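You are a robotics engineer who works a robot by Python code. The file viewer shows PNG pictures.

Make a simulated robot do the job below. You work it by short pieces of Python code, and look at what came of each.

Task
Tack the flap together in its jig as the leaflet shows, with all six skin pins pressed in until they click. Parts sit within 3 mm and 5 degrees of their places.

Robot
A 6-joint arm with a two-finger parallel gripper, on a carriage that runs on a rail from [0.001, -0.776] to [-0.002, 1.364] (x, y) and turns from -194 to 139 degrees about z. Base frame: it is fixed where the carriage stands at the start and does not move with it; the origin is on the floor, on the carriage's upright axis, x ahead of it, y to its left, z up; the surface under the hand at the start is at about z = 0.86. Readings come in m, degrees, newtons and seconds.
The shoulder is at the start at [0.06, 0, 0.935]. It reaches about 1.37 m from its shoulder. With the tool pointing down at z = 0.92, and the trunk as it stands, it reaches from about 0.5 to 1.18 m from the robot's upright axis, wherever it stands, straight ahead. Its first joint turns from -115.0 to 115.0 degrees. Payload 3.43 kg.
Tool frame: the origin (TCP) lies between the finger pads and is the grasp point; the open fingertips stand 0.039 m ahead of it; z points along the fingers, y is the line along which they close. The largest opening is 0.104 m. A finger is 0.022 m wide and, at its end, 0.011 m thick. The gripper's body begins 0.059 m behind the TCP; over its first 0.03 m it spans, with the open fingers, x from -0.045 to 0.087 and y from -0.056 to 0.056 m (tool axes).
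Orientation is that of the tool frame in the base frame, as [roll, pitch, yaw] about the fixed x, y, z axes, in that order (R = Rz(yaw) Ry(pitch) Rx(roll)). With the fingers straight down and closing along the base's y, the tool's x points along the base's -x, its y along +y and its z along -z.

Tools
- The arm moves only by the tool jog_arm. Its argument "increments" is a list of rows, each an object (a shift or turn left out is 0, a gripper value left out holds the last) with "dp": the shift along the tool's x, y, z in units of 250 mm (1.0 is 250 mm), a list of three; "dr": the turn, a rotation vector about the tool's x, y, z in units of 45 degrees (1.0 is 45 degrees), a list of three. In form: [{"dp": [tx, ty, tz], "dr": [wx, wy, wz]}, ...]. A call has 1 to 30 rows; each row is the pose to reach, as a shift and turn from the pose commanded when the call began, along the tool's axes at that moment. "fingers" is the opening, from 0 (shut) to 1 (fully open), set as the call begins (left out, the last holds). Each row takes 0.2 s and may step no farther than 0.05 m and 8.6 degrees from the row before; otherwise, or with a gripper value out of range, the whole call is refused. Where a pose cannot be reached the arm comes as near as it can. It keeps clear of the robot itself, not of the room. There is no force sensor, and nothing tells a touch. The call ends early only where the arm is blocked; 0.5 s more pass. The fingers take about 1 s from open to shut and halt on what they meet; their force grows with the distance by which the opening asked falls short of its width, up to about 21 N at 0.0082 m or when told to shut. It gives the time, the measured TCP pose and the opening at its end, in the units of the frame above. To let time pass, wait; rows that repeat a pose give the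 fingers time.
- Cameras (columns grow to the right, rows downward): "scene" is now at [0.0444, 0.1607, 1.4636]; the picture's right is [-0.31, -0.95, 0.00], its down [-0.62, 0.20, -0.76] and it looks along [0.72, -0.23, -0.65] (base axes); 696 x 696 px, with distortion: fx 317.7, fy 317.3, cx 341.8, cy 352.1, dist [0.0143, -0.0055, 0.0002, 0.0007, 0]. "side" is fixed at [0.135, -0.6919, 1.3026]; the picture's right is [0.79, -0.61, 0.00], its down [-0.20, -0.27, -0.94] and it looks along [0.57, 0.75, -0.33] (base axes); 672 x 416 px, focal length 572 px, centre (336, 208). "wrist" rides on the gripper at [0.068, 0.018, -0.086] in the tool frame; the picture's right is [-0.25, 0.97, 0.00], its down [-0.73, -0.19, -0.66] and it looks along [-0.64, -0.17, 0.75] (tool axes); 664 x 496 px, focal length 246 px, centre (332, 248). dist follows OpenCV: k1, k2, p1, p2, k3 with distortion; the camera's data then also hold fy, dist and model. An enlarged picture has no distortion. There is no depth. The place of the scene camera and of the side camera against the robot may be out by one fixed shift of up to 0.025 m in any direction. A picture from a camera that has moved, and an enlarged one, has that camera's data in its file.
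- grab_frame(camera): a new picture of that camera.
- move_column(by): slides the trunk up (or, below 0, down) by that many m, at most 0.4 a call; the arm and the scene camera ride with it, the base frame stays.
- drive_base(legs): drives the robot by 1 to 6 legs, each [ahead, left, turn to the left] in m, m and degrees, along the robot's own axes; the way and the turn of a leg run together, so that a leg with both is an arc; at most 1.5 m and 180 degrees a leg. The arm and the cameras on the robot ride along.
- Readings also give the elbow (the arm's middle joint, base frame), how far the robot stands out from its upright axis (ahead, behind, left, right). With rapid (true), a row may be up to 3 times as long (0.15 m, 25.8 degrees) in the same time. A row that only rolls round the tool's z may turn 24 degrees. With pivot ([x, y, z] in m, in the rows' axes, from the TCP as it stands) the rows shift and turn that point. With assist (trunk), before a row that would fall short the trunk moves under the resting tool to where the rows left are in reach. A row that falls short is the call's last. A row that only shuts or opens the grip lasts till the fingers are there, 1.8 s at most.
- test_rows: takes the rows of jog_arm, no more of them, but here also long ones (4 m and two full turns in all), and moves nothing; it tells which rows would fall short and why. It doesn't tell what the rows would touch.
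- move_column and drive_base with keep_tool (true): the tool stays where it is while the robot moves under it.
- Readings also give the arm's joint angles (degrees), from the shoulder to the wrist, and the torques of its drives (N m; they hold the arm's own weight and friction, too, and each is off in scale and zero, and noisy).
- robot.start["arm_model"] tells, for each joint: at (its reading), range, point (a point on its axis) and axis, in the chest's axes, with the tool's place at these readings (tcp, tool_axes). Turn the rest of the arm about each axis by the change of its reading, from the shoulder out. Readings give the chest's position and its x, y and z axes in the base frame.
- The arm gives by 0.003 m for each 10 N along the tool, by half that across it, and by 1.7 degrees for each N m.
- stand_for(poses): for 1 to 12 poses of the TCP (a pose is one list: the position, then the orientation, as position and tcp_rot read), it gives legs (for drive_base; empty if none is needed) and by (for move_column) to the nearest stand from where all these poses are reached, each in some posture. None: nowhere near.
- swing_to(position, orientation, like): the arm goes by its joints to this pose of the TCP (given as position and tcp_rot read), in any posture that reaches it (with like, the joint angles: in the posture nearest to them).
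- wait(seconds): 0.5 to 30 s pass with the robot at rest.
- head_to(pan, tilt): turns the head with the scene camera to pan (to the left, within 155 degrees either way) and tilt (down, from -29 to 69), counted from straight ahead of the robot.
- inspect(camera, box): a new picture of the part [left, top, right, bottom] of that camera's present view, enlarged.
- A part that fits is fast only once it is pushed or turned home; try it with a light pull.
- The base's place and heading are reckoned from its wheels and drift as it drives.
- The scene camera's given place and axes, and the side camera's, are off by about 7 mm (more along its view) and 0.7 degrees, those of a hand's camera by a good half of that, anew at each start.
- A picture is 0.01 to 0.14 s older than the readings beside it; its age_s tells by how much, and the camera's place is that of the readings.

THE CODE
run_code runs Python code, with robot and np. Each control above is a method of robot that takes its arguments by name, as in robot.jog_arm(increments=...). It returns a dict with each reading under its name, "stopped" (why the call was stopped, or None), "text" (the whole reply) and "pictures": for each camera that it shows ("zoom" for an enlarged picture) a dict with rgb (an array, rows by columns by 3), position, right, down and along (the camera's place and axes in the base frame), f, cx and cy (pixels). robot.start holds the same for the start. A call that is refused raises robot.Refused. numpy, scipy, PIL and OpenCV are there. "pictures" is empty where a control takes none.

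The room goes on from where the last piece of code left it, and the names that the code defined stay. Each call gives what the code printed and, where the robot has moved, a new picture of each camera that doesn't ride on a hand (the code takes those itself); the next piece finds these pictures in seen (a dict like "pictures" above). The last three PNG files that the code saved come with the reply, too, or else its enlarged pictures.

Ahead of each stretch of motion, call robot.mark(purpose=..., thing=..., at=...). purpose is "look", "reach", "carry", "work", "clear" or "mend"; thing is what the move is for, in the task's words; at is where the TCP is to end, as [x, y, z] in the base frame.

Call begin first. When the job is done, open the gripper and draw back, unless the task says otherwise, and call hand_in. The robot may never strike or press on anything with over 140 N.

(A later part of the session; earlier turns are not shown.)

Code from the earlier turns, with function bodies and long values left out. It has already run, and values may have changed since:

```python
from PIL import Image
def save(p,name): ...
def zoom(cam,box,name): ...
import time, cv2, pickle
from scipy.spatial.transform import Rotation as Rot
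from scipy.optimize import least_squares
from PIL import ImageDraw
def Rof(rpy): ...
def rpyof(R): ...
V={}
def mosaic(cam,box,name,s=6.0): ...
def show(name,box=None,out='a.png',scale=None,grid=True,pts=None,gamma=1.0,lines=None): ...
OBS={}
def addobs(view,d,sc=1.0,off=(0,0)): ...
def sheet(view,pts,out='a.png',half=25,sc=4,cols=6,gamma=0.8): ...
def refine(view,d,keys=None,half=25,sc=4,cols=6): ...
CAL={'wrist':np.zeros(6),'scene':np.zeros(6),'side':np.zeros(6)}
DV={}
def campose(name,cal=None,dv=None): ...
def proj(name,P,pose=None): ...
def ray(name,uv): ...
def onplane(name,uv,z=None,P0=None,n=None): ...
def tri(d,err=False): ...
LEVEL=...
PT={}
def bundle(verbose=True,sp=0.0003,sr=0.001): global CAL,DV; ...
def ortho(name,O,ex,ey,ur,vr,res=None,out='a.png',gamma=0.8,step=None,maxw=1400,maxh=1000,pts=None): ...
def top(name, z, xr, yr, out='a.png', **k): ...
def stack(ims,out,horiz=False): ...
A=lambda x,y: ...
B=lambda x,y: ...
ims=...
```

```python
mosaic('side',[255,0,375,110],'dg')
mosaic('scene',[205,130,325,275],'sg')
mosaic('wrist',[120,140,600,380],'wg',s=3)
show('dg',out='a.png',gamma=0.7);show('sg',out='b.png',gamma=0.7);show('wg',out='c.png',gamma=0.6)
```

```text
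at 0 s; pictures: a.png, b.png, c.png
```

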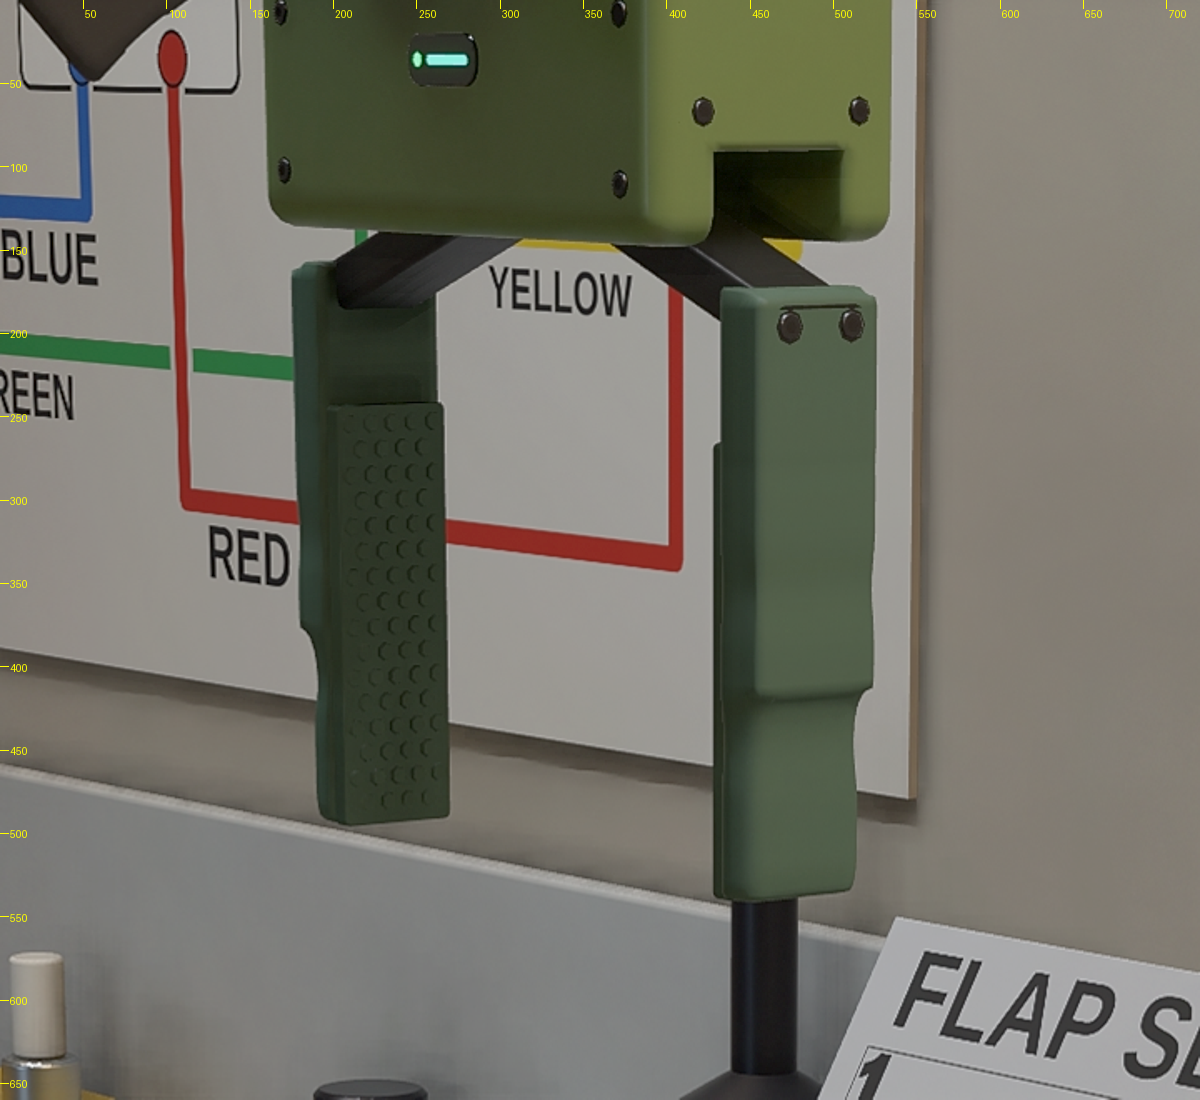

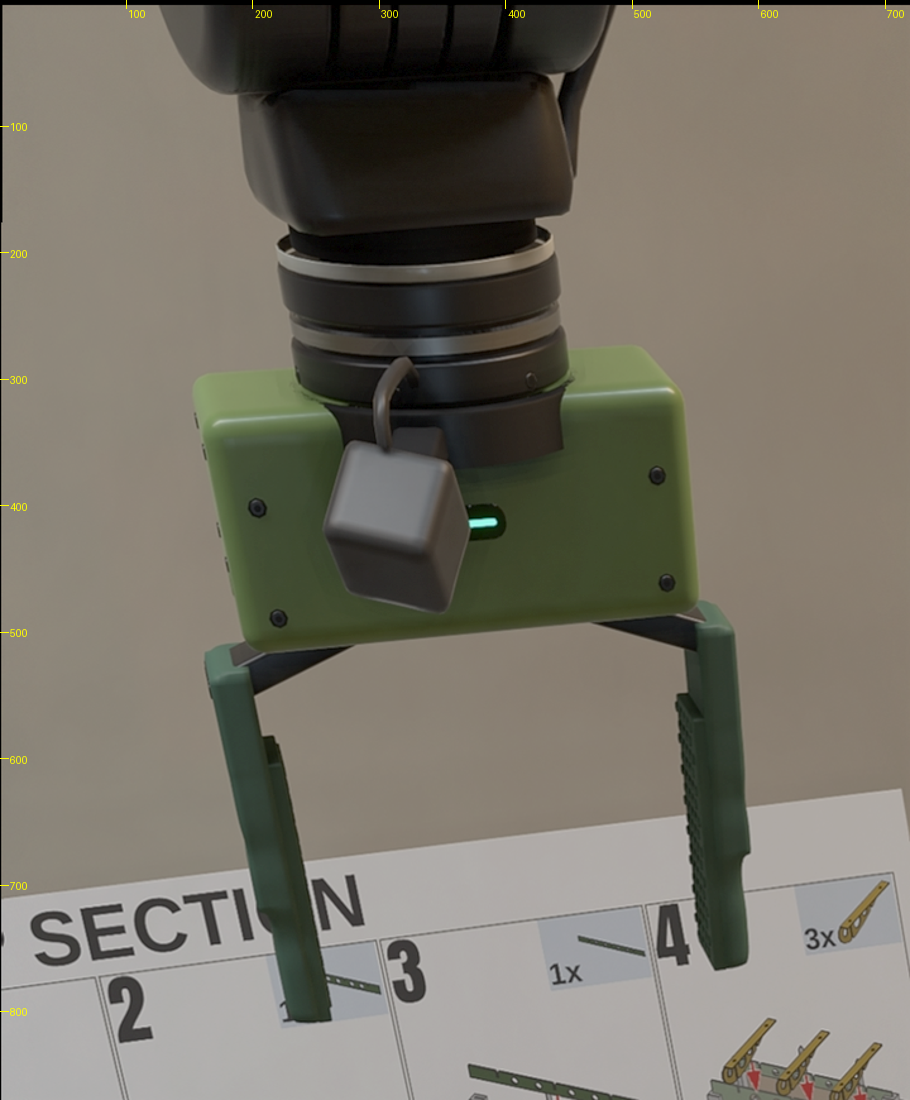

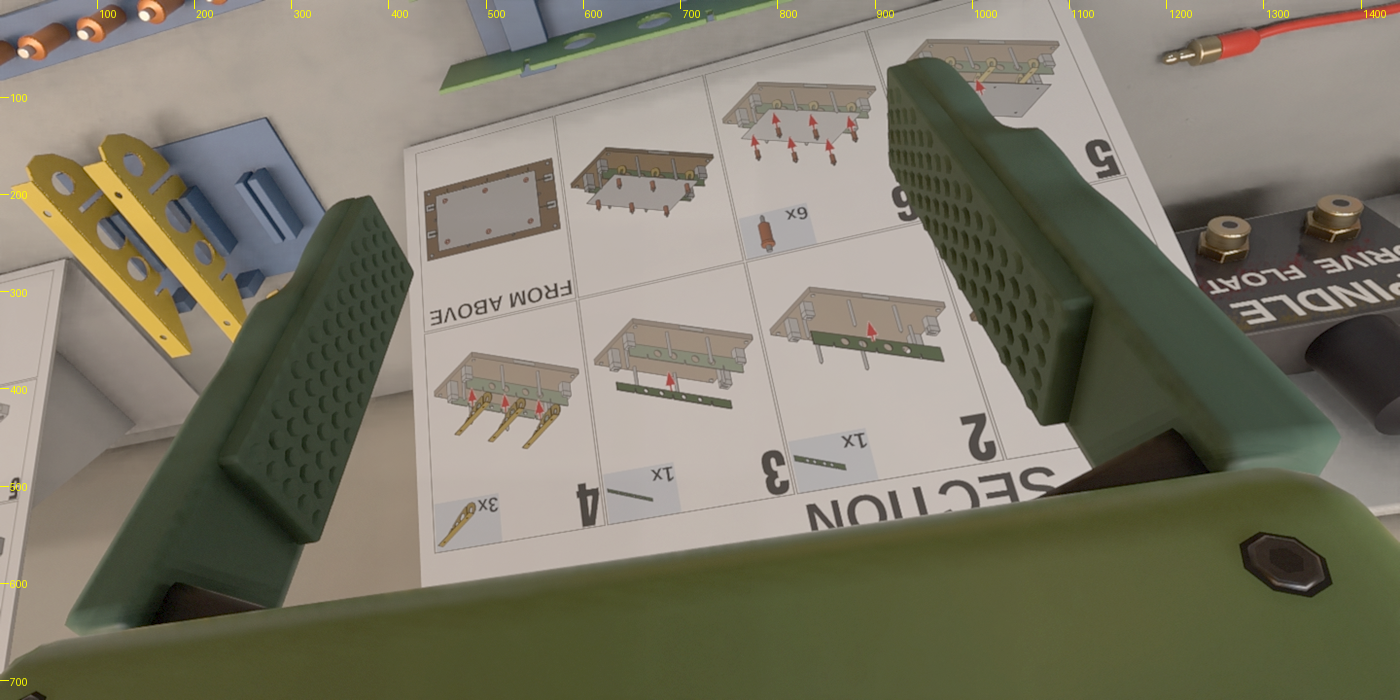

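```python
DV['wg']=DV['w0'];DV['sg']=DV['s0']
D=lambda x,y:(x/1.6667,y/1.6667); S=lambda x,y:(x/1.2644,y/1.2644); Wg=lambda x,y:(x/0.97222,y/0.97222)
p0=np.array(robot.start['position']); R0=Rof(robot.start['tcp_rot'])
print(robot.start['position'],robot.start['tcp_rot'],robot.start['gripper_width'])
def rep(n,d):
    X,e=tri(d,1); print(n,X,'tool',(X-p0)@R0,np.array(e))
rep('+y tip +x',{'dg':D(345,824),'sg':S(331,1021),'wg':Wg(888,68)})
rep('+y tip -x',{'dg':D(449,817),'wg':Wg(889,162)})
rep('-y tip +x',{'dg':D(714,897),'sg':S(714,968),'wg':Wg(371,197)})
rep('+y padtop +x',{'dg':D(345,405),'sg':S(284,764),'wg':Wg(1068,301)})
rep('+y padtop -x',{'dg':D(443,403),'sg':S(276,736),'wg':Wg(1043,423)})
rep('-y padtop +x',{'dg':D(714,444),'sg':S(684,716),'wg':Wg(240,463)})
rep('body screw -y',{'dg':D(620,184),'sg':S(667,582)})
rep('body screw +y',{'dg':D(284,170),'sg':S(279,618),'wg':Wg(1286,564)})
rep('body corner -y',{'dg':D(650,243),'sg':S(697,607)})
show('s0',[860,40,1300,330],'a.png',gamma=0.8)
mosaic('side',[560,200,672,416],'d0r')
show('d0r',out='b.png',gamma=0.8)
```

```text
[0.7031, 0.0957, 1.2242] [-179.9, 0.0, 180.0] 0.1041
+y tip +x [0.6973 0.1488 1.1801] tool [0.0058 0.0532 0.044 ] [0.39 0.2  0.22]
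+y tip -x [0.7182 0.1485 1.1797] tool [-0.0151  0.0529  0.0444] [0.81 0.81]
-y tip +x [0.698  0.0427 1.1802] tool [ 0.0051 -0.0529  0.0441] [0.22 0.3  0.34]
+y padtop +x [0.6974 0.1483 1.2494] tool [ 0.0057  0.0526 -0.0253] [1.58 0.49 1.59]
+y padtop -x [0.7183 0.1485 1.2493] tool [-0.0152  0.0528 -0.0252] [0.84 0.3  0.91]
-y padtop +x [0.6982 0.0438 1.2499] tool [ 0.0049 -0.0519 -0.0256] [0.69 1.12 1.03]
body screw -y [0.6845 0.0485 1.2879] tool [ 0.0186 -0.0473 -0.0636] [0.18 0.18]
body screw +y [0.6839 0.1429 1.2877] tool [ 0.0192  0.0471 -0.0636] [0.55 0.14 0.6 ]
body corner -y [0.6853 0.0414 1.2803] tool [ 0.0178 -0.0544 -0.056 ] [0.63 0.63]
at 0 s; pictures: a.png, b.png
```

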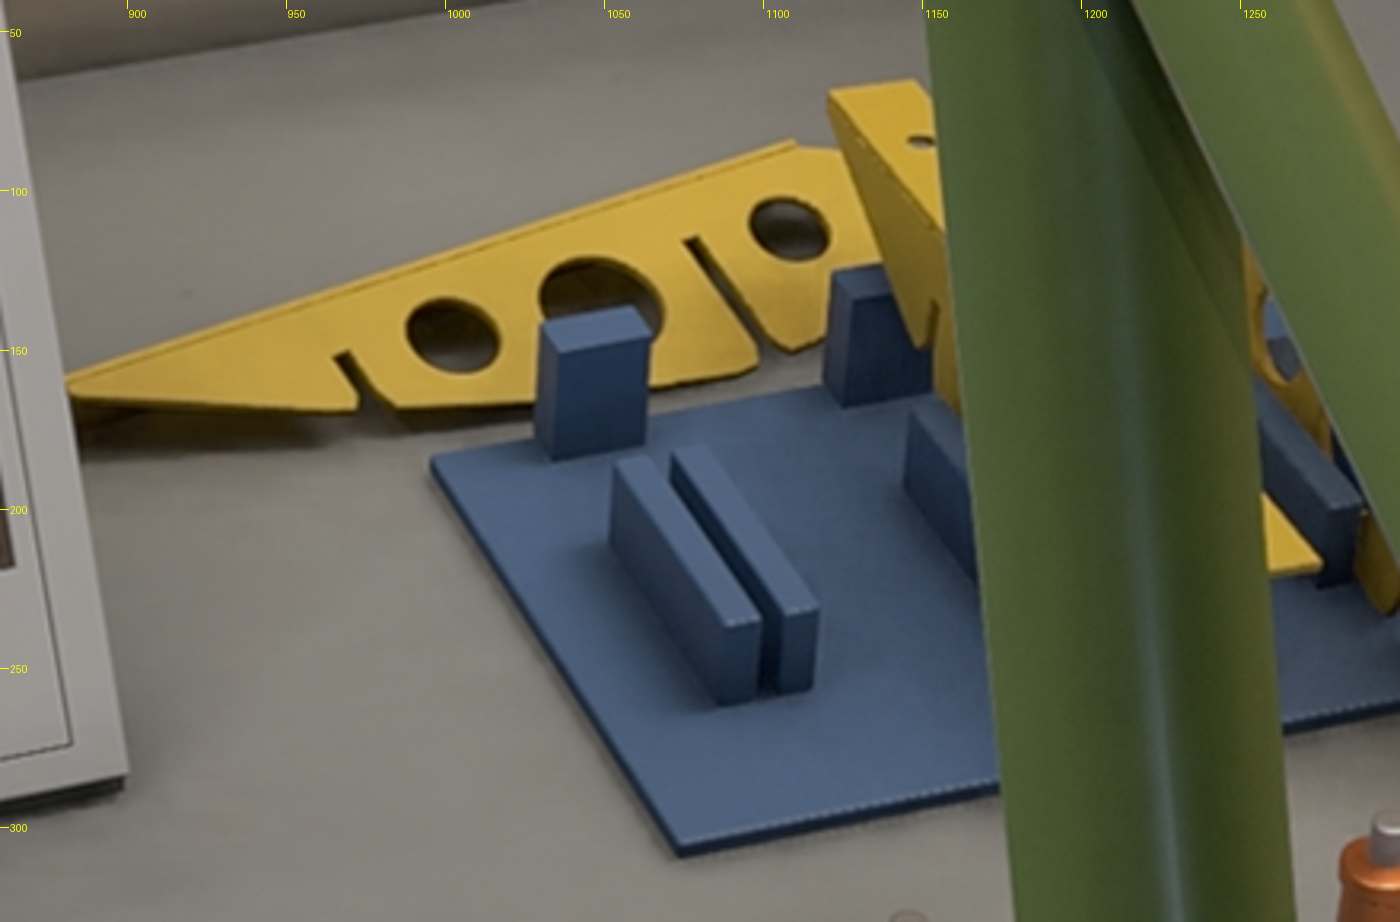

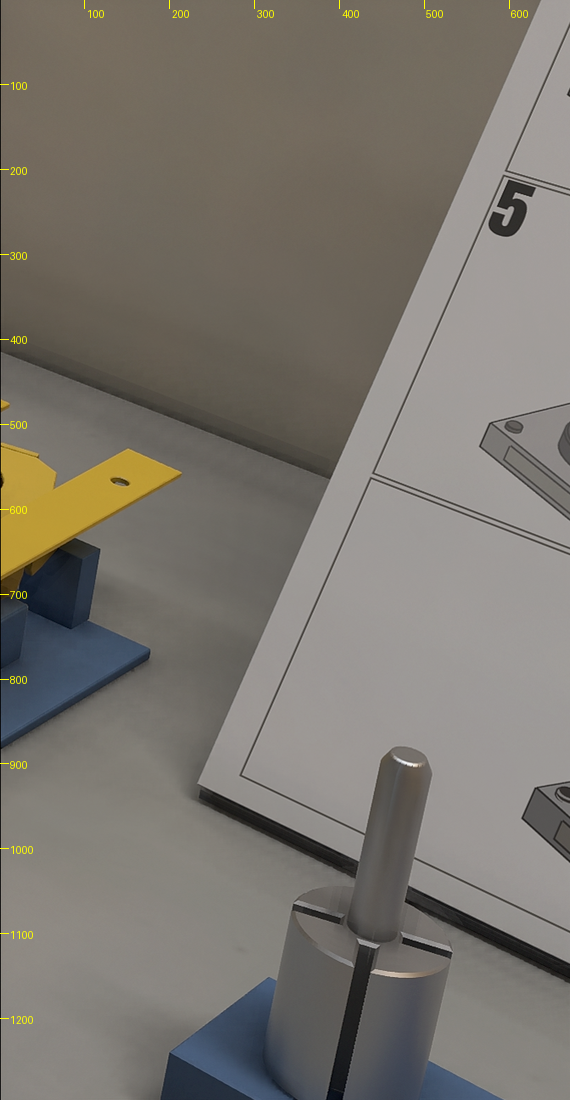

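```python
for n in V: V[n]['grp']=n
V['wg']['grp']='w0';V['sg']['grp']='s0';V['dg']['grp']='d0';V['d0r']['grp']='d0'
addobs('dg',dict(tLa=D(345,824),tLb=D(449,817),tRa=D(714,897),bsR=D(620,184),bsL=D(284,170)))
addobs('sg',dict(tLa=S(331,1021),tRa=S(714,968),bsR=S(667,582),bsL=S(279,618)))
addobs('wg',dict(tLa=Wg(888,68),tLb=Wg(889,162),tRa=Wg(371,197),tRb=Wg(413,273),bsL=Wg(1286,564)))
def campose(name,cal=None,dv=None):
    v=V[name]; c=(CAL if cal is None else cal)[v['cam']]
    R=v['R']@Rot.from_rotvec(c[3:]).as_matrix(); p=v['position']+v['R']@c[:3]
    d=(DV if dv is None else dv).get(v.get('grp',name))
    if d is not None:
        p=p+d[:3]; R=Rot.from_rotvec(d[3:]).as_matrix()@R
    return p,R
def sheet3(names,out):
    ims=[]
    for n in names:
        sheet(n,OBS[n],'t.png',gamma=0.55,half=20,sc=5); ims.append(Image.open('t.png').copy())
    stack(ims,out)
sheet3(['dg','sg','wg'],'a.png')
```

```text
at 0 s; pictures: t.png, a.png
```

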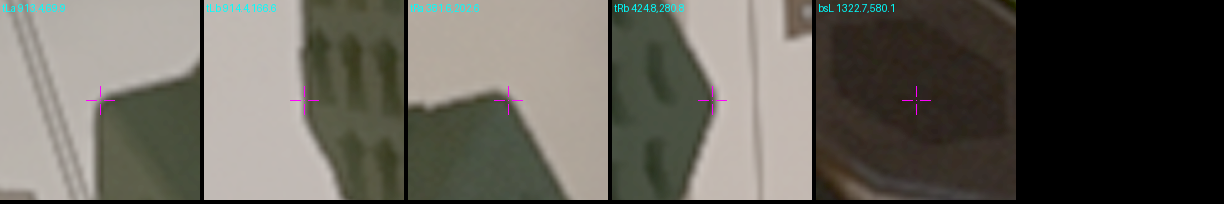

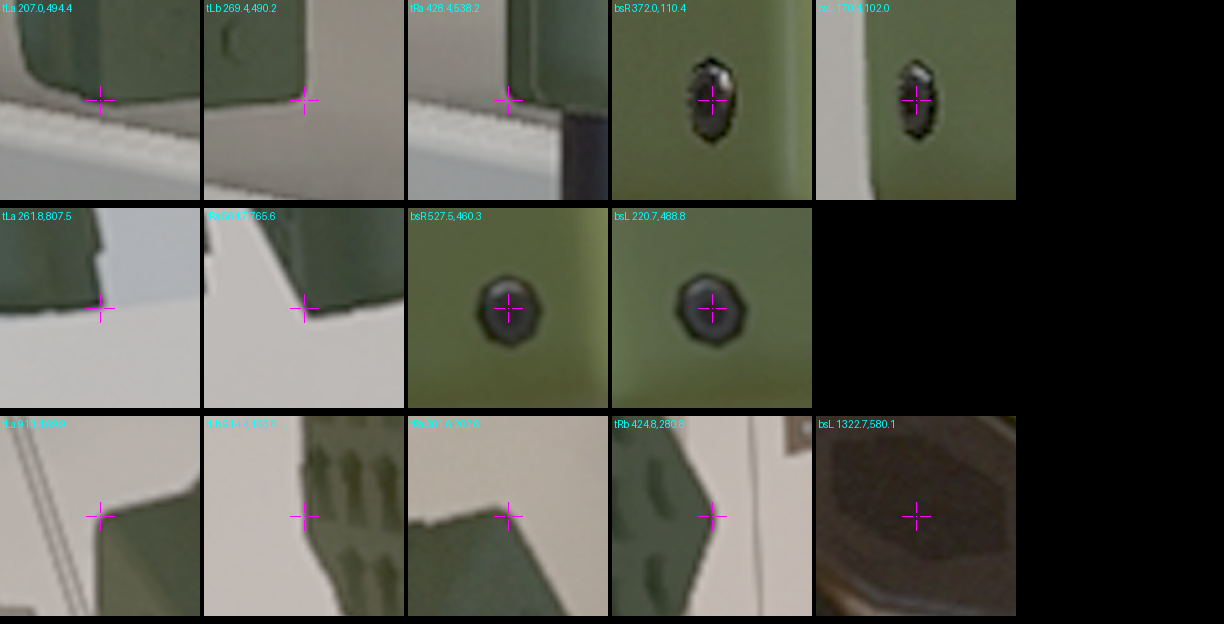

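```python
refine('dg',dict(tLa=(103,104),tLb=(306,99),tRa=(508,110),bsR=(711,100),bsL=(917,100)),half=20,sc=5)
refine('sg',dict(tLa=(102,102),tRa=(307,112),bsR=(509,103),bsL=(711,102)),half=20,sc=5)
refine('wg',dict(tLa=(98,97),tLb=(304,104),tRa=(505,90),tRb=(716,100),bsL=(919,84)),half=20,sc=5)
EXTRA=[]
def ex_tool(P):
    q={k:(P[k]-p0)@R0 for k in ('tLa','tLb','tRa','bsL','bsR')}
    return [(q['tLa'][0]+q['tLb'][0])/2/0.0005,(q['tLa'][1]+q['tRa'][1])/2/0.0005,(q['bsL'][1]+q['bsR'][1])/2/0.0005,((q['tLa'][2]+q['tRa'][2]+q['tLb'][2])/3-0.039)/0.0007]
def ex_scale(P):
    n=np.linalg.norm
    return [(n(P['pin1']-P['pin6'])-0.2)/0.0004,(n(P['hBL']-P['hBR'])-0.22)/0.0004,(n(P['S1L']-P['S1R'])-0.33)/0.0005]
EXTRA=[ex_tool,ex_scale]
def bundle(verbose=True,sp=0.0004,sr=0.001,sscene=0.0004):
    global CAL,DV
    views=[n for n in OBS if OBS[n]]
    cnt={}
    for n in views:
        for k in OBS[n]: cnt.setdefault(k,[]).append(n)
    keys=[k for k in cnt if len({V[n]['grp'] for n in cnt[k]})>=2]
    X0=np.array([PT[k] if k in PT else tri({n:OBS[n][k] for n in cnt[k]}) for k in keys])
    cams=['wrist','scene','side']; mv=sorted({V[n]['grp'] for n in views if V[n]['cam']!='side'})
    idx={k:i for i,k in enumerate(keys)}
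    vi={n:([idx[k] for k in OBS[n] if k in idx],np.array([OBS[n][k] for k in OBS[n] if k in idx])) for n in views}
    def unpack(x):
        cal={c:x[6*i:6*i+6] for i,c in enumerate(cams)}
        dv={n:x[18+6*i:24+6*i] for i,n in enumerate(mv)}
        return cal,dv,x[18+6*len(mv):].reshape(-1,3)
    def res(x):
        cal,dv,X=unpack(x); r=[]
        for n in views:
            if len(vi[n][0]): r.append(((proj(n,X[vi[n][0]],campose(n,cal,dv))-vi[n][1])/V[n].get('sig',0.7)).ravel())
        r.append(cal['wrist']/np.r_[[.005]*3,[.006]*3])
        for c in ('scene','side'): r.append(cal[c]/np.r_[[.015]*3,[.01]*3])
        for n in mv: r.append(dv[n]/np.r_[[V[n].get('sp',sp)]*3,[V[n].get('sr',sr)]*3])
        for L in LEVEL:
            z=np.array([X[idx[k],2] for k in L if k in idx])
            if len(z)>1: r.append((z-z.mean())/0.0002)
        P={k:X[i] for k,i in idx.items()}
        for e in EXTRA: r.append(np.array(e(P)))
        return np.concatenate(r)
    x0=np.r_[np.concatenate([CAL[c] for c in cams]),np.concatenate([DV.get(n,np.zeros(6)) for n in mv]),X0.ravel()]
    s=least_squares(res,x0,x_scale=0.001,loss='soft_l1',f_scale=2)
    cal,dv,X=unpack(s.x); CAL={c:cal[c].copy() for c in cal}; DV.update({n:dv[n].copy() for n in dv})
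    for k in keys: PT[k]=X[idx[k]].copy()
    C=np.linalg.pinv(s.jac.T@s.jac); sd=np.sqrt(np.diag(C))
    if verbose:
        for i,c in enumerate(cams): print(c,CAL[c][:3]*1000,np.degrees(CAL[c][3:]),'sd',(sd[6*i:6*i+3]*1000).round(2))
        for n in views:
            if not len(vi[n][0]): continue
            e=np.linalg.norm(proj(n,X[vi[n][0]])-vi[n][1],axis=1); g=V[n]['grp']
            print(n,'rms %.2f'%np.sqrt((e**2).mean()),[(keys[j],round(float(q),1)) for j,q in zip(vi[n][0],e) if q>2], (DV[g][:3]*1000).round(2) if g in DV else '',np.degrees(DV[g][3:]).round(2) if g in DV else '')
    return keys,sd[18+6*len(mv):].reshape(-1,3)
OLD={k:v.copy() for k,v in PT.items()}
keys,sd=bundle()
for k,s in zip(keys,sd): print(k,PT[k],(s*1000).round(1),((PT[k]-OLD[k])*1000).round(1) if k in OLD else (PT[k]-p0)@R0)
A=lambda x,y:(2050+x/1.75,400+y/1.75); B=lambda x,y:(860+x/3.182,40+y/3.182)
def rep(n,d):
    X,e=tri(d,1); print(n,X,np.array(e)); return X
FR={}
FR['fl_nose']=rep('flange nose corner',{'d0':A(1007,342),'s0':B(794,140)})
FR['hole1']=rep('hole1',{'d0':A(881,393),'s0':B(790,229)})
FR['slotB']=rep('rear slot end',{'d0':A(312,193),'s0':B(341,353)})
FR['slotBm']=rep('rear slot mouth tail side',{'d0':A(258,234),'s0':B(358,408)})
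FR['slotBn']=rep('rear slot mouth nose side',{'d0':A(295,254),'s0':B(396,405)})
FR['tail']=rep('tail',{'d0':A(65,58),'s0':B(60,376)})
rep('blk corner',{'d0':A(338,228),'s0':B(557,351)})
rep('blk corner2',{'d0':A(469,250),'s0':B(634,306)})
rep('rack BL',{'d0':A(257,300),'s0':B(431,457)})
```

```text
wrist [-1.1874 -0.0888 -6.7488] [ 0.4248 -0.039   0.0989] sd [0.61 0.77 0.8 ]
scene [  2.1539 -11.1756  -2.7089] [ 0.0961  0.0848 -0.1724] sd [2.78 1.44 1.29]
side [  9.1448 -12.7776  -1.7009] [-0.1644  0.165  -0.3197] sd [4.43 1.17 1.26]
w0 rms 0.36 [] [-0.03 -0.    0.03] [ 0.    0.01 -0.  ]
s0 rms 0.51 [] [ 0.   -0.    0.01] [-0. -0.  0.]
d0 rms 0.35 []  
dg rms 0.97 []  
sg rms 0.43 [] [ 0.   -0.    0.01] [-0. -0.  0.]
wg rms 0.59 [] [-0.03 -0.    0.03] [ 0.    0.01 -0.  ]
scrBR [ 0.6534 -0.0329  0.8784] [1.1 0.5 0.8] [-5.1  0.4  5.9]
scrBL [0.6524 0.2912 0.8784] [1.  0.6 0.8] [-5.2  0.1  5.9]
pBR [0.6494 0.0661 0.9535] [0.7 0.5 0.8] [-4.9  0.2  5.7]
pBL [0.6491 0.1841 0.9535] [0.7 0.5 0.8] [-4.9  0.1  5.7]
pin1 [ 0.6907 -0.1308  0.9116] [1.4 0.5 0.8] [-5.1  0.6  5.8]
pin2 [ 0.6908 -0.1708  0.9116] [1.6 0.6 0.8] [-5.1  0.7  5.8]
pin3 [ 0.6908 -0.2109  0.9116] [1.7 0.6 0.8] [-5.   0.8  5.8]
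pin4 [ 0.691  -0.2508  0.9117] [1.9 0.6 0.8] [-5.   0.9  5.8]
pin5 [ 0.6911 -0.2909  0.9116] [2.  0.6 0.8] [-5.   1.1  5.8]
pin6 [ 0.6913 -0.3308  0.9116] [2.2 0.7 0.8] [-5.   1.2  5.8]
hBL [ 0.6087 -0.1161  0.8863] [1.4 0.6 0.8] [-5.   0.5  5.9]
hBM [ 0.609  -0.2261  0.8863] [1.8 0.7 0.8] [-4.9  0.7  5.9]
hBR [ 0.6094 -0.3362  0.8862] [2.2 0.8 0.8] [-4.9  1.1  5.9]
cBL [ 0.629  -0.0911  0.8862] [1.3 0.6 0.8] [-5.   0.5  5.9]
cBR [ 0.6298 -0.3611  0.886 ] [2.3 0.8 0.8] [-4.9  1.2  5.9]
r2F [ 0.7847 -0.2661  0.9082] [2.  0.8 0.8] [-5.2  1.2  5.7]
r2B [ 0.9007 -0.2641  0.9084] [2.  1.1 0.8] [-5.6  1.3  5.7]
r3F [ 0.785  -0.322   0.9082] [2.2 0.8 0.8] [-5.2  1.3  5.7]
r3B [ 0.9008 -0.3201  0.9084] [2.2 1.1 0.8] [-5.5  1.5  5.6]
S1L [0.7743 0.2946 0.9037] [1.  0.7 0.8] [-5.3  0.1  5.8]
S1R [ 0.7754 -0.0353  0.9037] [1.1 0.6 0.8] [-5.3  0.5  5.8]
S2L [0.7245 0.2945 0.8876] [1.  0.6 0.8] [-5.2  0.1  5.9]
S2R [ 0.7254 -0.0353  0.8876] [1.1 0.5 0.8] [-5.2  0.5  5.9]
rackFL [ 0.7762 -0.1709  0.8632] [1.6 0.7 0.8] [-5.3  0.9  5.9]
scrFL [0.4762 0.2903 0.8783] [1.  1.1 0.8] [-4.7 -0.1  5.9]
scrFR [ 0.4774 -0.0334  0.8783] [1.1 1.  0.8] [-4.6  0.2  5.9]
pL [0.5559 0.2603 0.9533] [0.9 0.8 0.8] [-4.9 -0.1  5.7]
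pR [ 0.5568 -0.0187  0.9533] [1.  0.7 0.8] [-4.8  0.2  5.7]
pFL [0.4831 0.1835 0.9532] [0.7 1.  0.8] [-4.7 -0.1  5.7]
pFR [0.4833 0.0655 0.9533] [0.8 1.  0.8] [-4.6  0.   5.7]
hFL [ 0.4927 -0.1164  0.8862] [1.4 1.  0.8] [-4.6  0.4  5.9]
cFL [ 0.4721 -0.0917  0.8862] [1.3 1.1 0.8] [-4.6  0.3  5.9]
tLa [0.6927 0.1488 1.1852] [0.5 0.4 0.7] [0.0104 0.0531 0.0389]
tLb [0.7135 0.1486 1.1851] [0.5 0.4 0.7] [-0.0104  0.053   0.0391]
tRa [0.6931 0.0427 1.1849] [0.7 0.4 0.7] [ 0.01   -0.053   0.0394]
bsR [0.6794 0.0486 1.2929] [0.8 0.4 0.7] [ 0.0237 -0.0472 -0.0686]
bsL [0.6792 0.1429 1.2929] [0.6 0.4 0.7] [ 0.0239  0.0471 -0.0688]
flange nose corner [ 0.9564 -0.2649  0.8768] [0.32 0.32]
hole1 [ 0.9367 -0.2564  0.8705] [0.28 0.28]
rear slot end [ 0.9199 -0.1618  0.8723] [0.22 0.22]
rear slot mouth tail side [ 0.9077 -0.1609  0.8682] [0.34 0.34]
rear slot mouth nose side [ 0.9079 -0.1682  0.8674] [0.25 0.25]
tail [ 0.921  -0.1091  0.8769] [0.43 0.43]
blk corner [ 0.8867 -0.1902  0.8875] [0.37 0.37]
blk corner2 [ 0.8955 -0.2081  0.8881] [0.24 0.24]
rack BL [ 0.8955 -0.1705  0.8637] [0.17 0.17]
at 0 s; pictures: none, as the robot has not moved
```

```python
mosaic('scene',[0,215,350,490],'sall',s=2.5); V['sall']['grp']='s0'
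mosaic('side',[100,60,672,416],'dall',s=2.5); V['dall']['grp']='d0'
top('sall',0.86,(0.40,1.10),(-0.2,0.85),'a.png',step=0.05)
show('sall',out='b.png'); show('dall',out='c.png')
AM=robot.start['arm_model']
def fk(q,chest=np.array([0,0.001,0.9352]),full=False):
    R=np.eye(3); t=np.zeros(3); pts=[]; axs=[]
    for i in range(7):
        a=np.array(AM['axis'][i],float); pt=np.array(AM['point'][i])
        pts.append(R@pt+t+chest); axs.append(R@a)
        if np.linalg.norm(a)<0.5: continue
        Ri=Rot.from_rotvec(a/np.linalg.norm(a)*np.radians(q[i]-AM['at'][i])).as_matrix()
        t=t+R@(pt-Ri@pt); R=R@Ri
    p=R@np.array(AM['tcp'])+t+chest; Rt=R@np.array(AM['tool_axes']).T
    return (p,Rt,pts,axs) if full else (p,Rt)
JI=[0,1,3,4,5,6]; LO=np.array(AM['range'])[JI,0]; HI=np.array(AM['range'])[JI,1]
def ik(p,R,q0,chest=np.array([0,0.001,0.9352]),lim=True):
    def f(x):
        q=np.zeros(7); q[JI]=x; pp,RR=fk(q,chest)
        return np.r_[(pp-p)*1000,Rot.from_matrix(RR@R.T).as_rotvec()*200]
    x0=np.array(q0,float)[JI]
    s=least_squares(f,np.clip(x0,LO+.01,HI-.01),bounds=(LO,HI)) if lim else least_squares(f,x0)
    q=np.zeros(7); q[JI]=s.x; return q,np.linalg.norm(s.fun)
def Rdown(yaw): return Rof([180,0,yaw])
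q0=np.array(robot.start['joint angles'])
for n,p,R in [('spar pick',[.775,.13,.95],Rdown(90)),('spar place',[.5175,.129,.985],Rdown(90)),('pin front',[.508,.01,1.02],Rdown(180)),('rib',[.55,.01,.99],Rdown(180)),('ribpick',[.83,-.32,.96],Rdown(180))]:
    print(n,*ik(np.array(p),R,q0))
```

```text
spar pick [-10.2285  31.9543   0.     109.6569   0.0041  38.398  100.233 ] 4.2546053098560704e-13
spar place [-15.631   15.2223   0.     137.9282   0.0021  26.8587 105.6371] 6.787460440943941e-12
pin front [ -1.1487  10.5421   0.     138.5215   0.003   30.9456   1.1541] 2.266330596423328e-13
rib [ -1.0505  15.6485   0.     135.9925   0.0025  28.3682   1.0564] 7.940771064543541e-14
ribpick [ 22.63    38.1341   0.      94.1142   0.0051  47.7609 -22.6262] 1.347036482212759e-13
at 0 s; pictures: a.png, b.png, c.png
```

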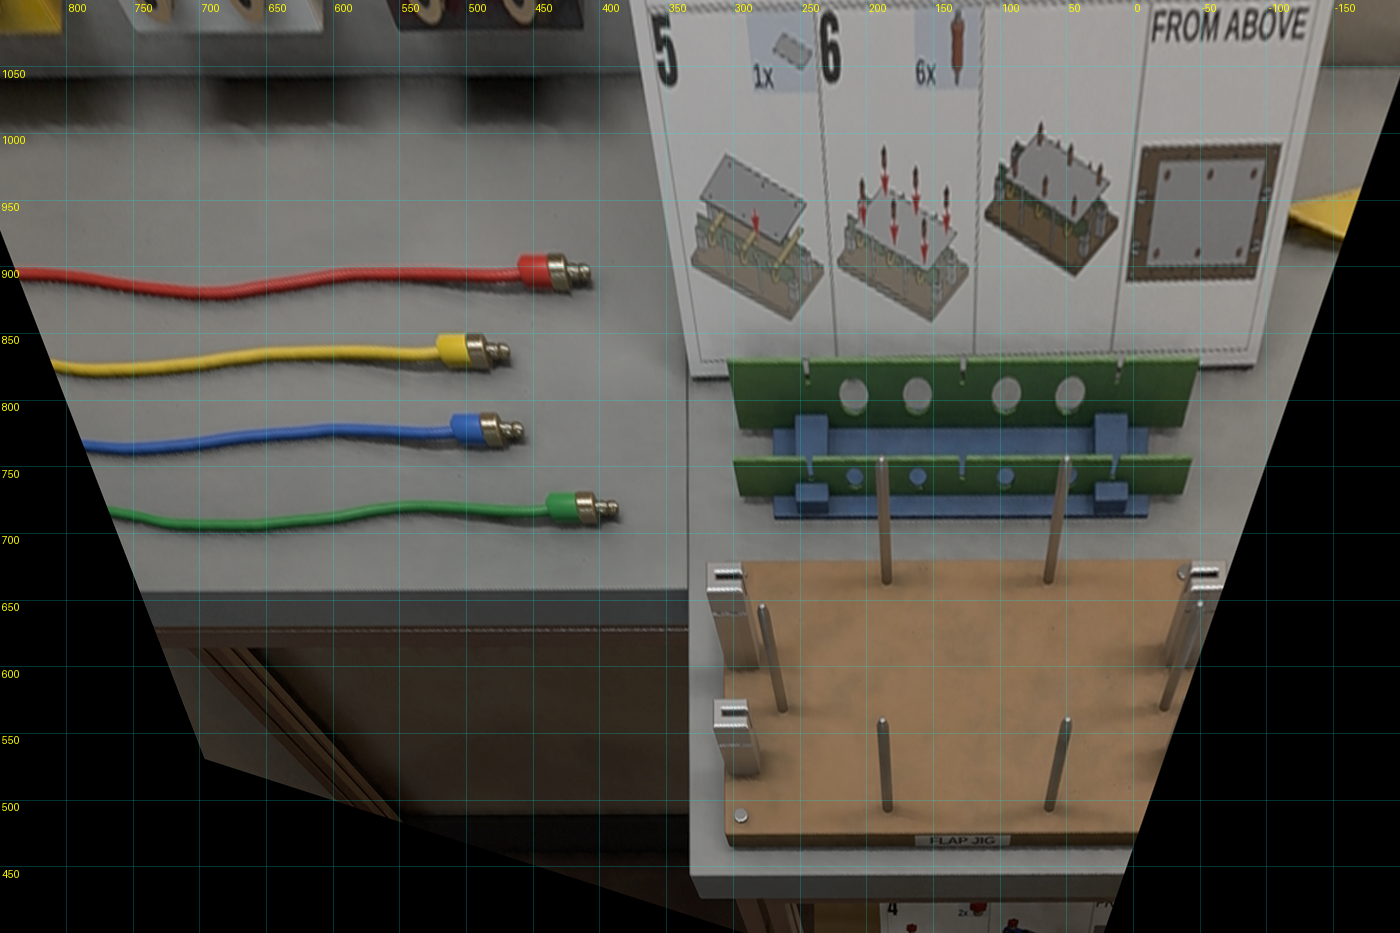

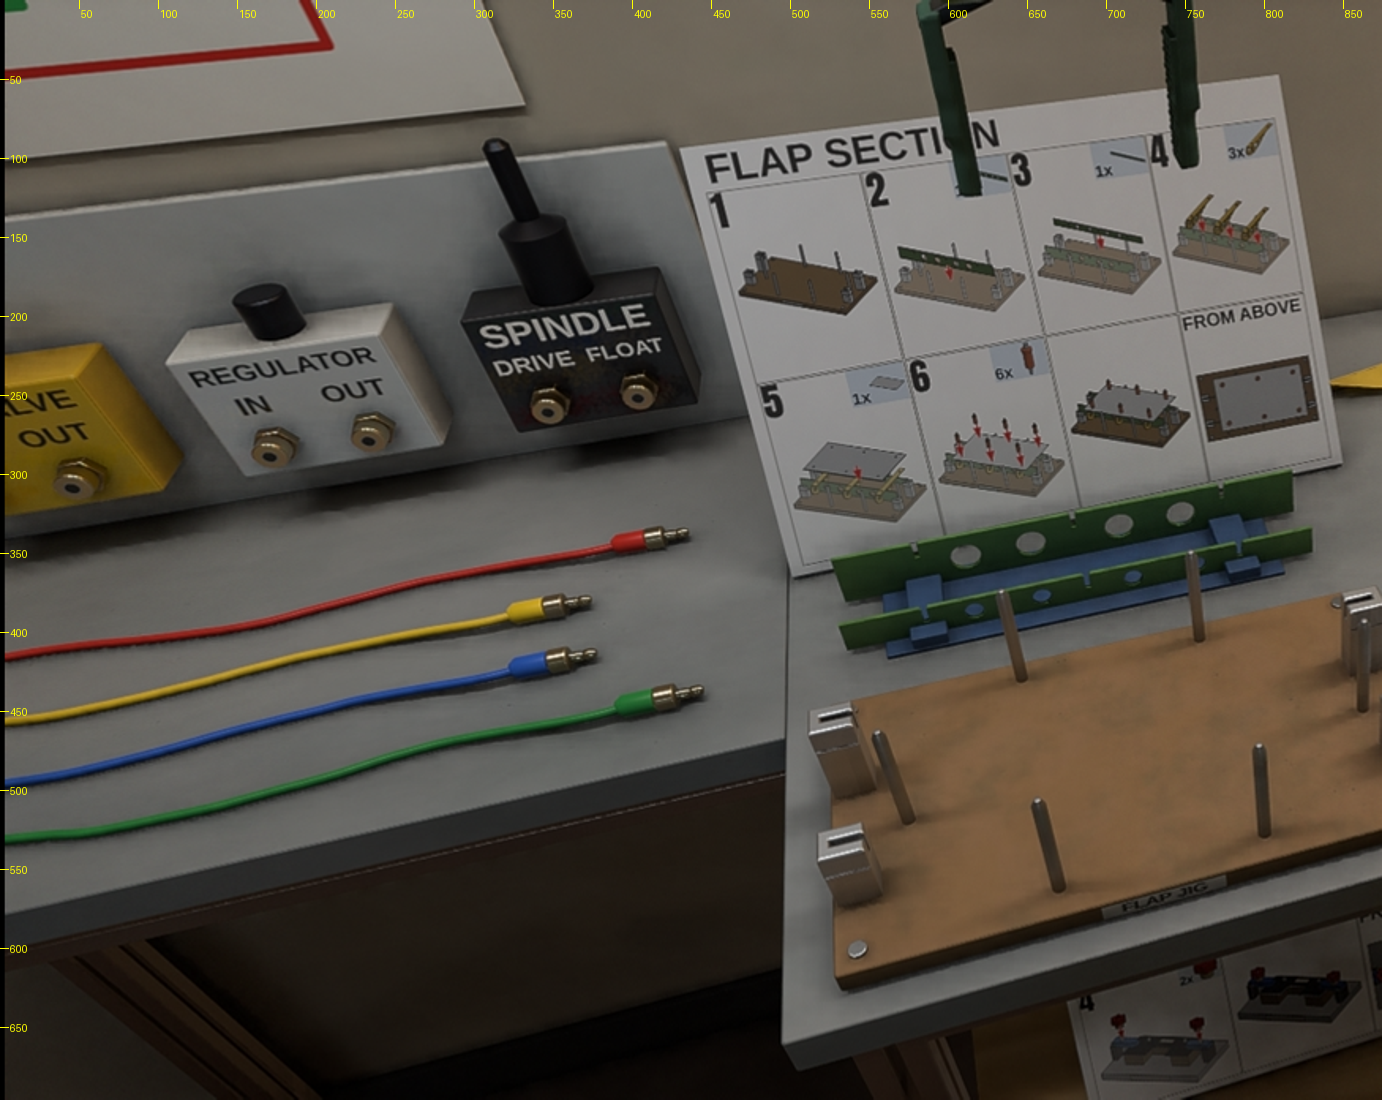

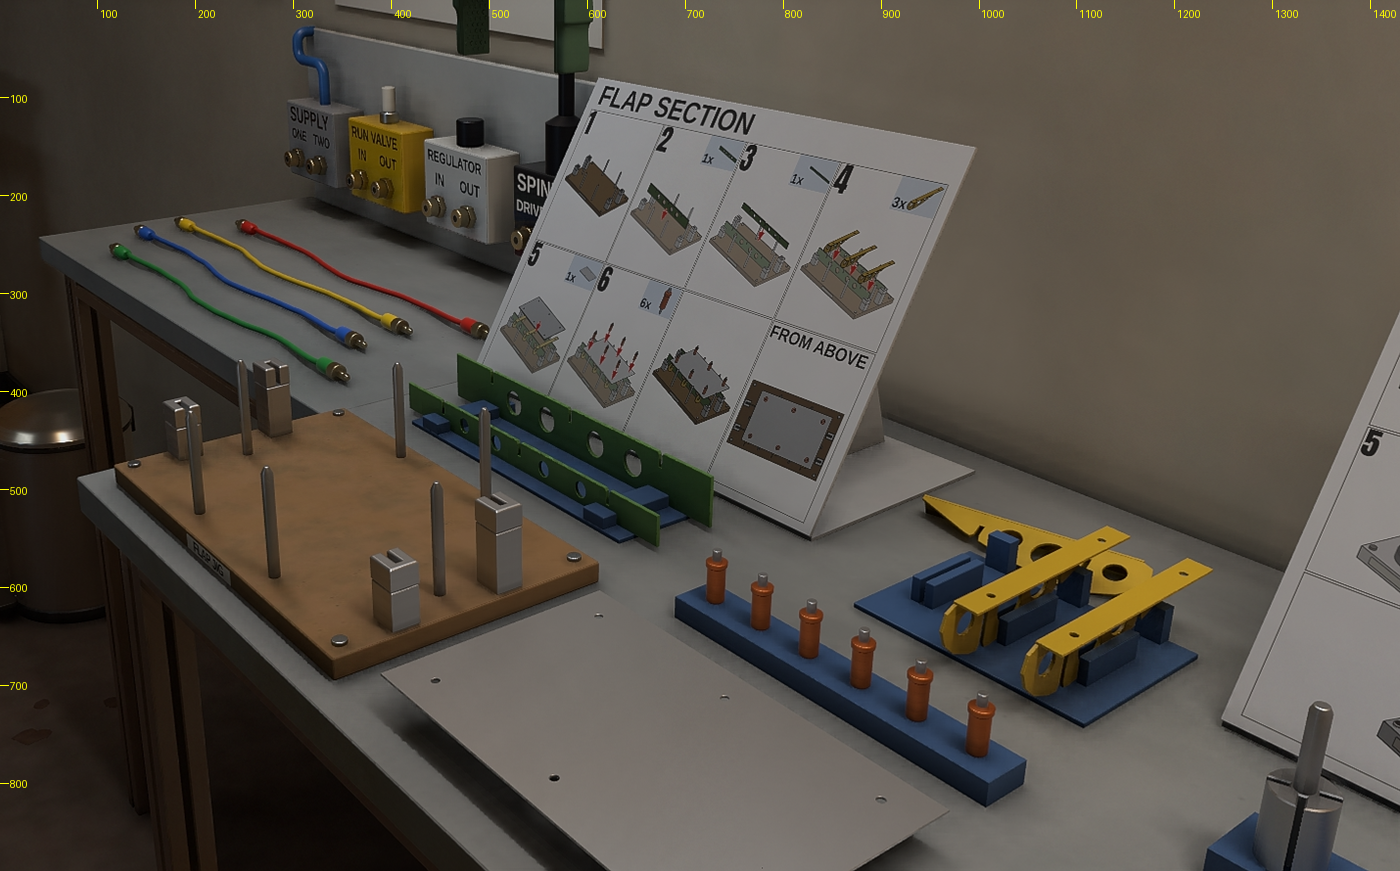

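```python
rep('leaflet TR',{'sall':(1279/1.6,75/1.6),'dall':(975/.979,148/.979)})
rep('leaflet BR',{'sall':(1341/1.6,463/1.6),'dall':(808/.979,535/.979)})
print('leaflet2 corner',onplane('dall',(1224/.979,722/.979),0.863),'base corner',onplane('dall',(975/.979,470/.979),0.862))
from scipy.spatial.transform import Slerp
CMD={'p':np.array([0.7034,0.0962,1.2246]),'R':Rdown(180)}
LOG=[]; LAST={}
def path(wps,v=0.2,w=38,blend=0.03,acc=0.6,vend=None,start=None):
    """wps: list of (pos,R or None[,blend]); returns poses every 0.2 s"""
    P=[np.array((start or CMD)['p'],float)]; Rs=[(start or CMD)['R']]; B=[0]
    for q in wps:
        P.append(np.array(q[0],float)); Rs.append(q[1] if len(q)>1 and q[1] is not None else Rs[-1]); B.append(q[2] if len(q)>2 else blend)
    n=len(P)-1
    def lin(i,s): return P[i]+(P[i+1]-P[i])*s, Rs[i]@Rot.from_rotvec(Rot.from_matrix(Rs[i].T@Rs[i+1]).as_rotvec()*s).as_matrix()
    def mix(a,b,s): return a[0]+(b[0]-a[0])*s, a[1]@Rot.from_rotvec(Rot.from_matrix(a[1].T@b[1]).as_rotvec()*s).as_matrix()
    L=[max(np.linalg.norm(P[i+1]-P[i]),1e-6) for i in range(n)]
    dense=[]
    for i in range(n):
        a=min(0.5 if i<n-1 else 0.9,B[i]/L[i]) if i>0 else 0; b=min(0.5 if i>0 else 0.9,B[i+1]/L[i]) if i<n-1 else 0
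        for s in np.linspace(a,1-b,40): dense.append(lin(i,s))
        if i<n-1:
            a2=min(0.5 if i+1<n-1 else 0.9,B[i+1]/L[i+1]); q0_,q1,q2=lin(i,1-b),lin(i,1),lin(i+1,a2)
            for s in np.linspace(0,1,30)[1:-1]: dense.append(mix(mix(q0_,q1,s),mix(q1,q2,s),s))
    ds=[max(np.linalg.norm(b[0]-a[0])/v,np.degrees(Rot.from_matrix(a[1].T@b[1]).magnitude())/w,1e-9) for a,b in zip(dense,dense[1:])]
    S=np.r_[0,np.cumsum(ds)]; T0=S[-1]
    ta=min(acc,T0); N=max(1,int(np.ceil((T0+ta)/0.2-1e-6))); T=N*0.2; ta=min(ta,T/2); vm=T0/(T-ta)
    out=[]
    for k in range(1,N+1):
        t=k*0.2
        s=0.5*vm*t*t/ta if t<ta else (T0-0.5*vm*(T-t)**2/ta if t>T-ta else vm*(t-ta/2))
        j=min(np.searchsorted(S,s,side='right')-1,len(ds)-1)
        out.append(mix(dense[j],dense[j+1],min(1,(s-S[j])/ds[j])))
    return out
def rows_of(poses):
    return [{'dp':[float(x) for x in (p-CMD['p'])@CMD['R']/0.25],'dr':[float(x) for x in np.degrees(Rot.from_matrix(CMD['R'].T@R).as_rotvec())/45]} for p,R in poses]
def report(r):
    LAST.update(r); p=np.array(r['position']); R=Rof(r['tcp_rot'])
    LOG.append((CMD['p'].copy(),CMD['R'].copy(),p,R,r['gripper_width'],r['joint torques'],r['chest position']))
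    print('t',r['clock'],'stopped',r['stopped'],'pos',p,'err mm',((p-CMD['p'])*1000).round(1),'rot err',np.degrees(Rot.from_matrix(R@CMD['R'].T).as_rotvec()).round(2),'w',r['gripper_width'],'\n   q',r['joint angles'],'tq',r['joint torques'],'chest',r['chest position'])
def run(poses,fingers=None,**kw):
    while poses:
        part,poses=poses[:30],poses[30:]
        a=dict(increments=rows_of(part),**kw)
        if fingers is not None: a['fingers']=float(fingers); fingers=None
        r=robot.jog_arm(**a)
        CMD['p'],CMD['R']=part[-1][0].copy(),part[-1][1].copy()
        report(r)
        if r['stopped']: print(r['text']); raise RuntimeError('stopped')
    return r
def go(wps,fingers=None,**k): return run(path(wps,**k),fingers)
def grip(f): return run([(CMD['p'],CMD['R'])],f)
def check(poses,q=None,chest=None,every=1):
    q=np.array(LAST.get('joint angles',q0)) if q is None else q
    chest=np.array(LAST.get('chest position',[0,0.001,0.9352])) if chest is None else chest
    for i,(p,R) in enumerate(poses):
        q,e=ik(p,R,q,chest)
        if i%every==0 or e>0.5 or i==len(poses)-1: print(i,p,q.round(0),'BAD %.1f'%e if e>0.5 else '')
    return q
RS=Rdown(90.19)
tgt=np.array([0.7748,0.1296,1.01])
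ps=path([([0.765,0.126,1.06],RS),(tgt,RS)],blend=0.045)
print(len(ps)); print(robot.test_rows(increments=rows_of(ps))['text'])
robot.mark(purpose='reach',thing='tall front spar',at=tgt.tolist())
r=run(ps,fingers=0.25); print(r['text'])
```

```text
leaflet TR [ 0.9817 -0.077   1.1226] [0.56 0.56]
leaflet BR [ 0.8337 -0.078   0.8604] [3.11 3.11]
leaflet2 corner [ 0.8418 -0.3863  0.863 ] base corner [ 1.0154 -0.0833  0.862 ]
16
every row is in reach
t 3.6 stopped None pos [0.7763 0.1309 1.009 ] err mm [ 1.5  1.3 -1. ] rot err [-0.2  -0.    0.01] w 0.0257 
   q [-10.3, 28.7, 0.0, 106.7, -0.3, 44.7, 100.2] tq [-3.1, -50.61, -2.59, -10.44, -0.22, -0.24, -0.37] chest [-0.0001, 0.0011, 0.9352]
clock: 3.6
position: [0.7763, 0.1309, 1.009]
tcp_rot: [180.0, 0.2, 90.2]
gripper_width: 0.0257
joint angles: [-10.3, 28.7, 0.0, 106.7, -0.3, 44.7, 100.2]
joint torques: [-3.1, -50.61, -2.59, -10.44, -0.22, -0.24, -0.37]
elbow: [0.4249, 0.0656, 1.5175]
joints allow a turn about the tool's z of: [70.0, -270.0]
trunk travel left (down, up): [-0.55, 0.44]
robot x, y, heading: [0.0017, 0.0009, 0.2]
stands out: [0.842, 0.256, 1.594, 1.006]
chest position: [-0.0001, 0.0011, 0.9352]
chest axes: [[1.0, 0.0, 0.0], [0.0, 1.0, 0.0], [0.0, 0.0, 1.0]]
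head pan, tilt: [-18.0, 40.6]
at 4 s; pictures: scene, side
```

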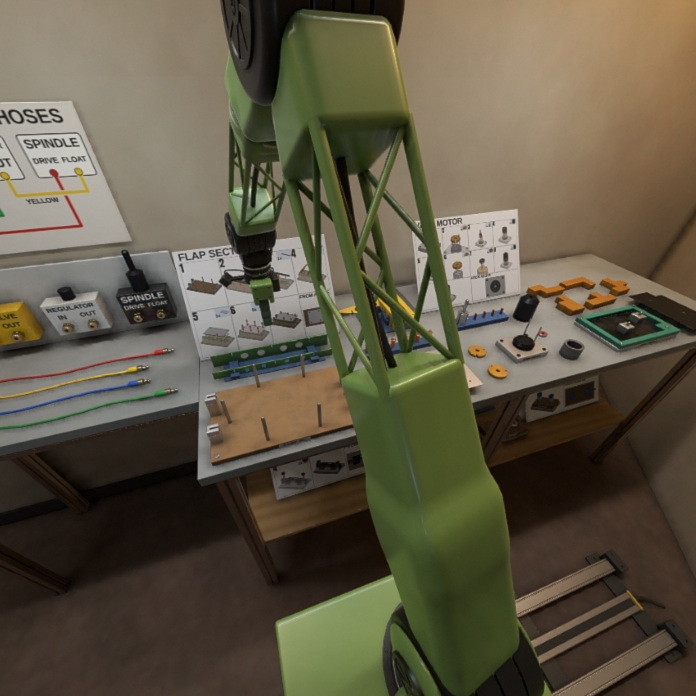

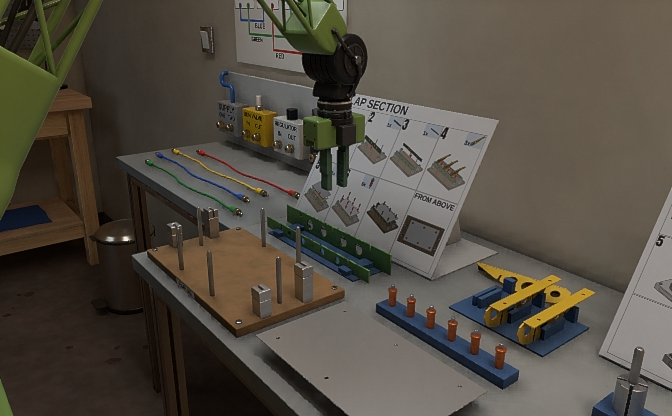

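```python
def snap(cam,box,name,grp=None,s=6.0):
    v=mosaic(cam,box,name,s)
    if grp is None:
        grp=name
        for n,u in V.items():
            if n!=name and u['cam']==cam and np.abs(u['position']-v['position']).max()<1e-5 and np.abs(u['R']-v['R']).max()<2e-4: grp=u['grp']; break
    v['grp']=grp; v['tcp']=(np.array(LAST['position']),Rof(LAST['tcp_rot'])); v['w']=LAST['gripper_width']
    return v
v=snap('side',[290,110,402,290],'d1'); print(v['grp'])
v=snap('scene',[205,270,335,386],'s1'); print(v['grp'],v['position']-V['s0']['position'])
v=snap('wrist',[0,0,664,400],'w1',s=4); print(v['grp'],(v['position']-v['tcp'][0])@v['tcp'][1])
show('d1',out='a.png',gamma=0.7);show('s1',out='b.png',gamma=0.7);show('w1',out='c.png',gamma=0.7)
```

```text
d0
s1 [ 0.      0.0001 -0.0001]
w1 [ 0.0671  0.017  -0.0861]
at 4 s; pictures: a.png, b.png, c.png
```

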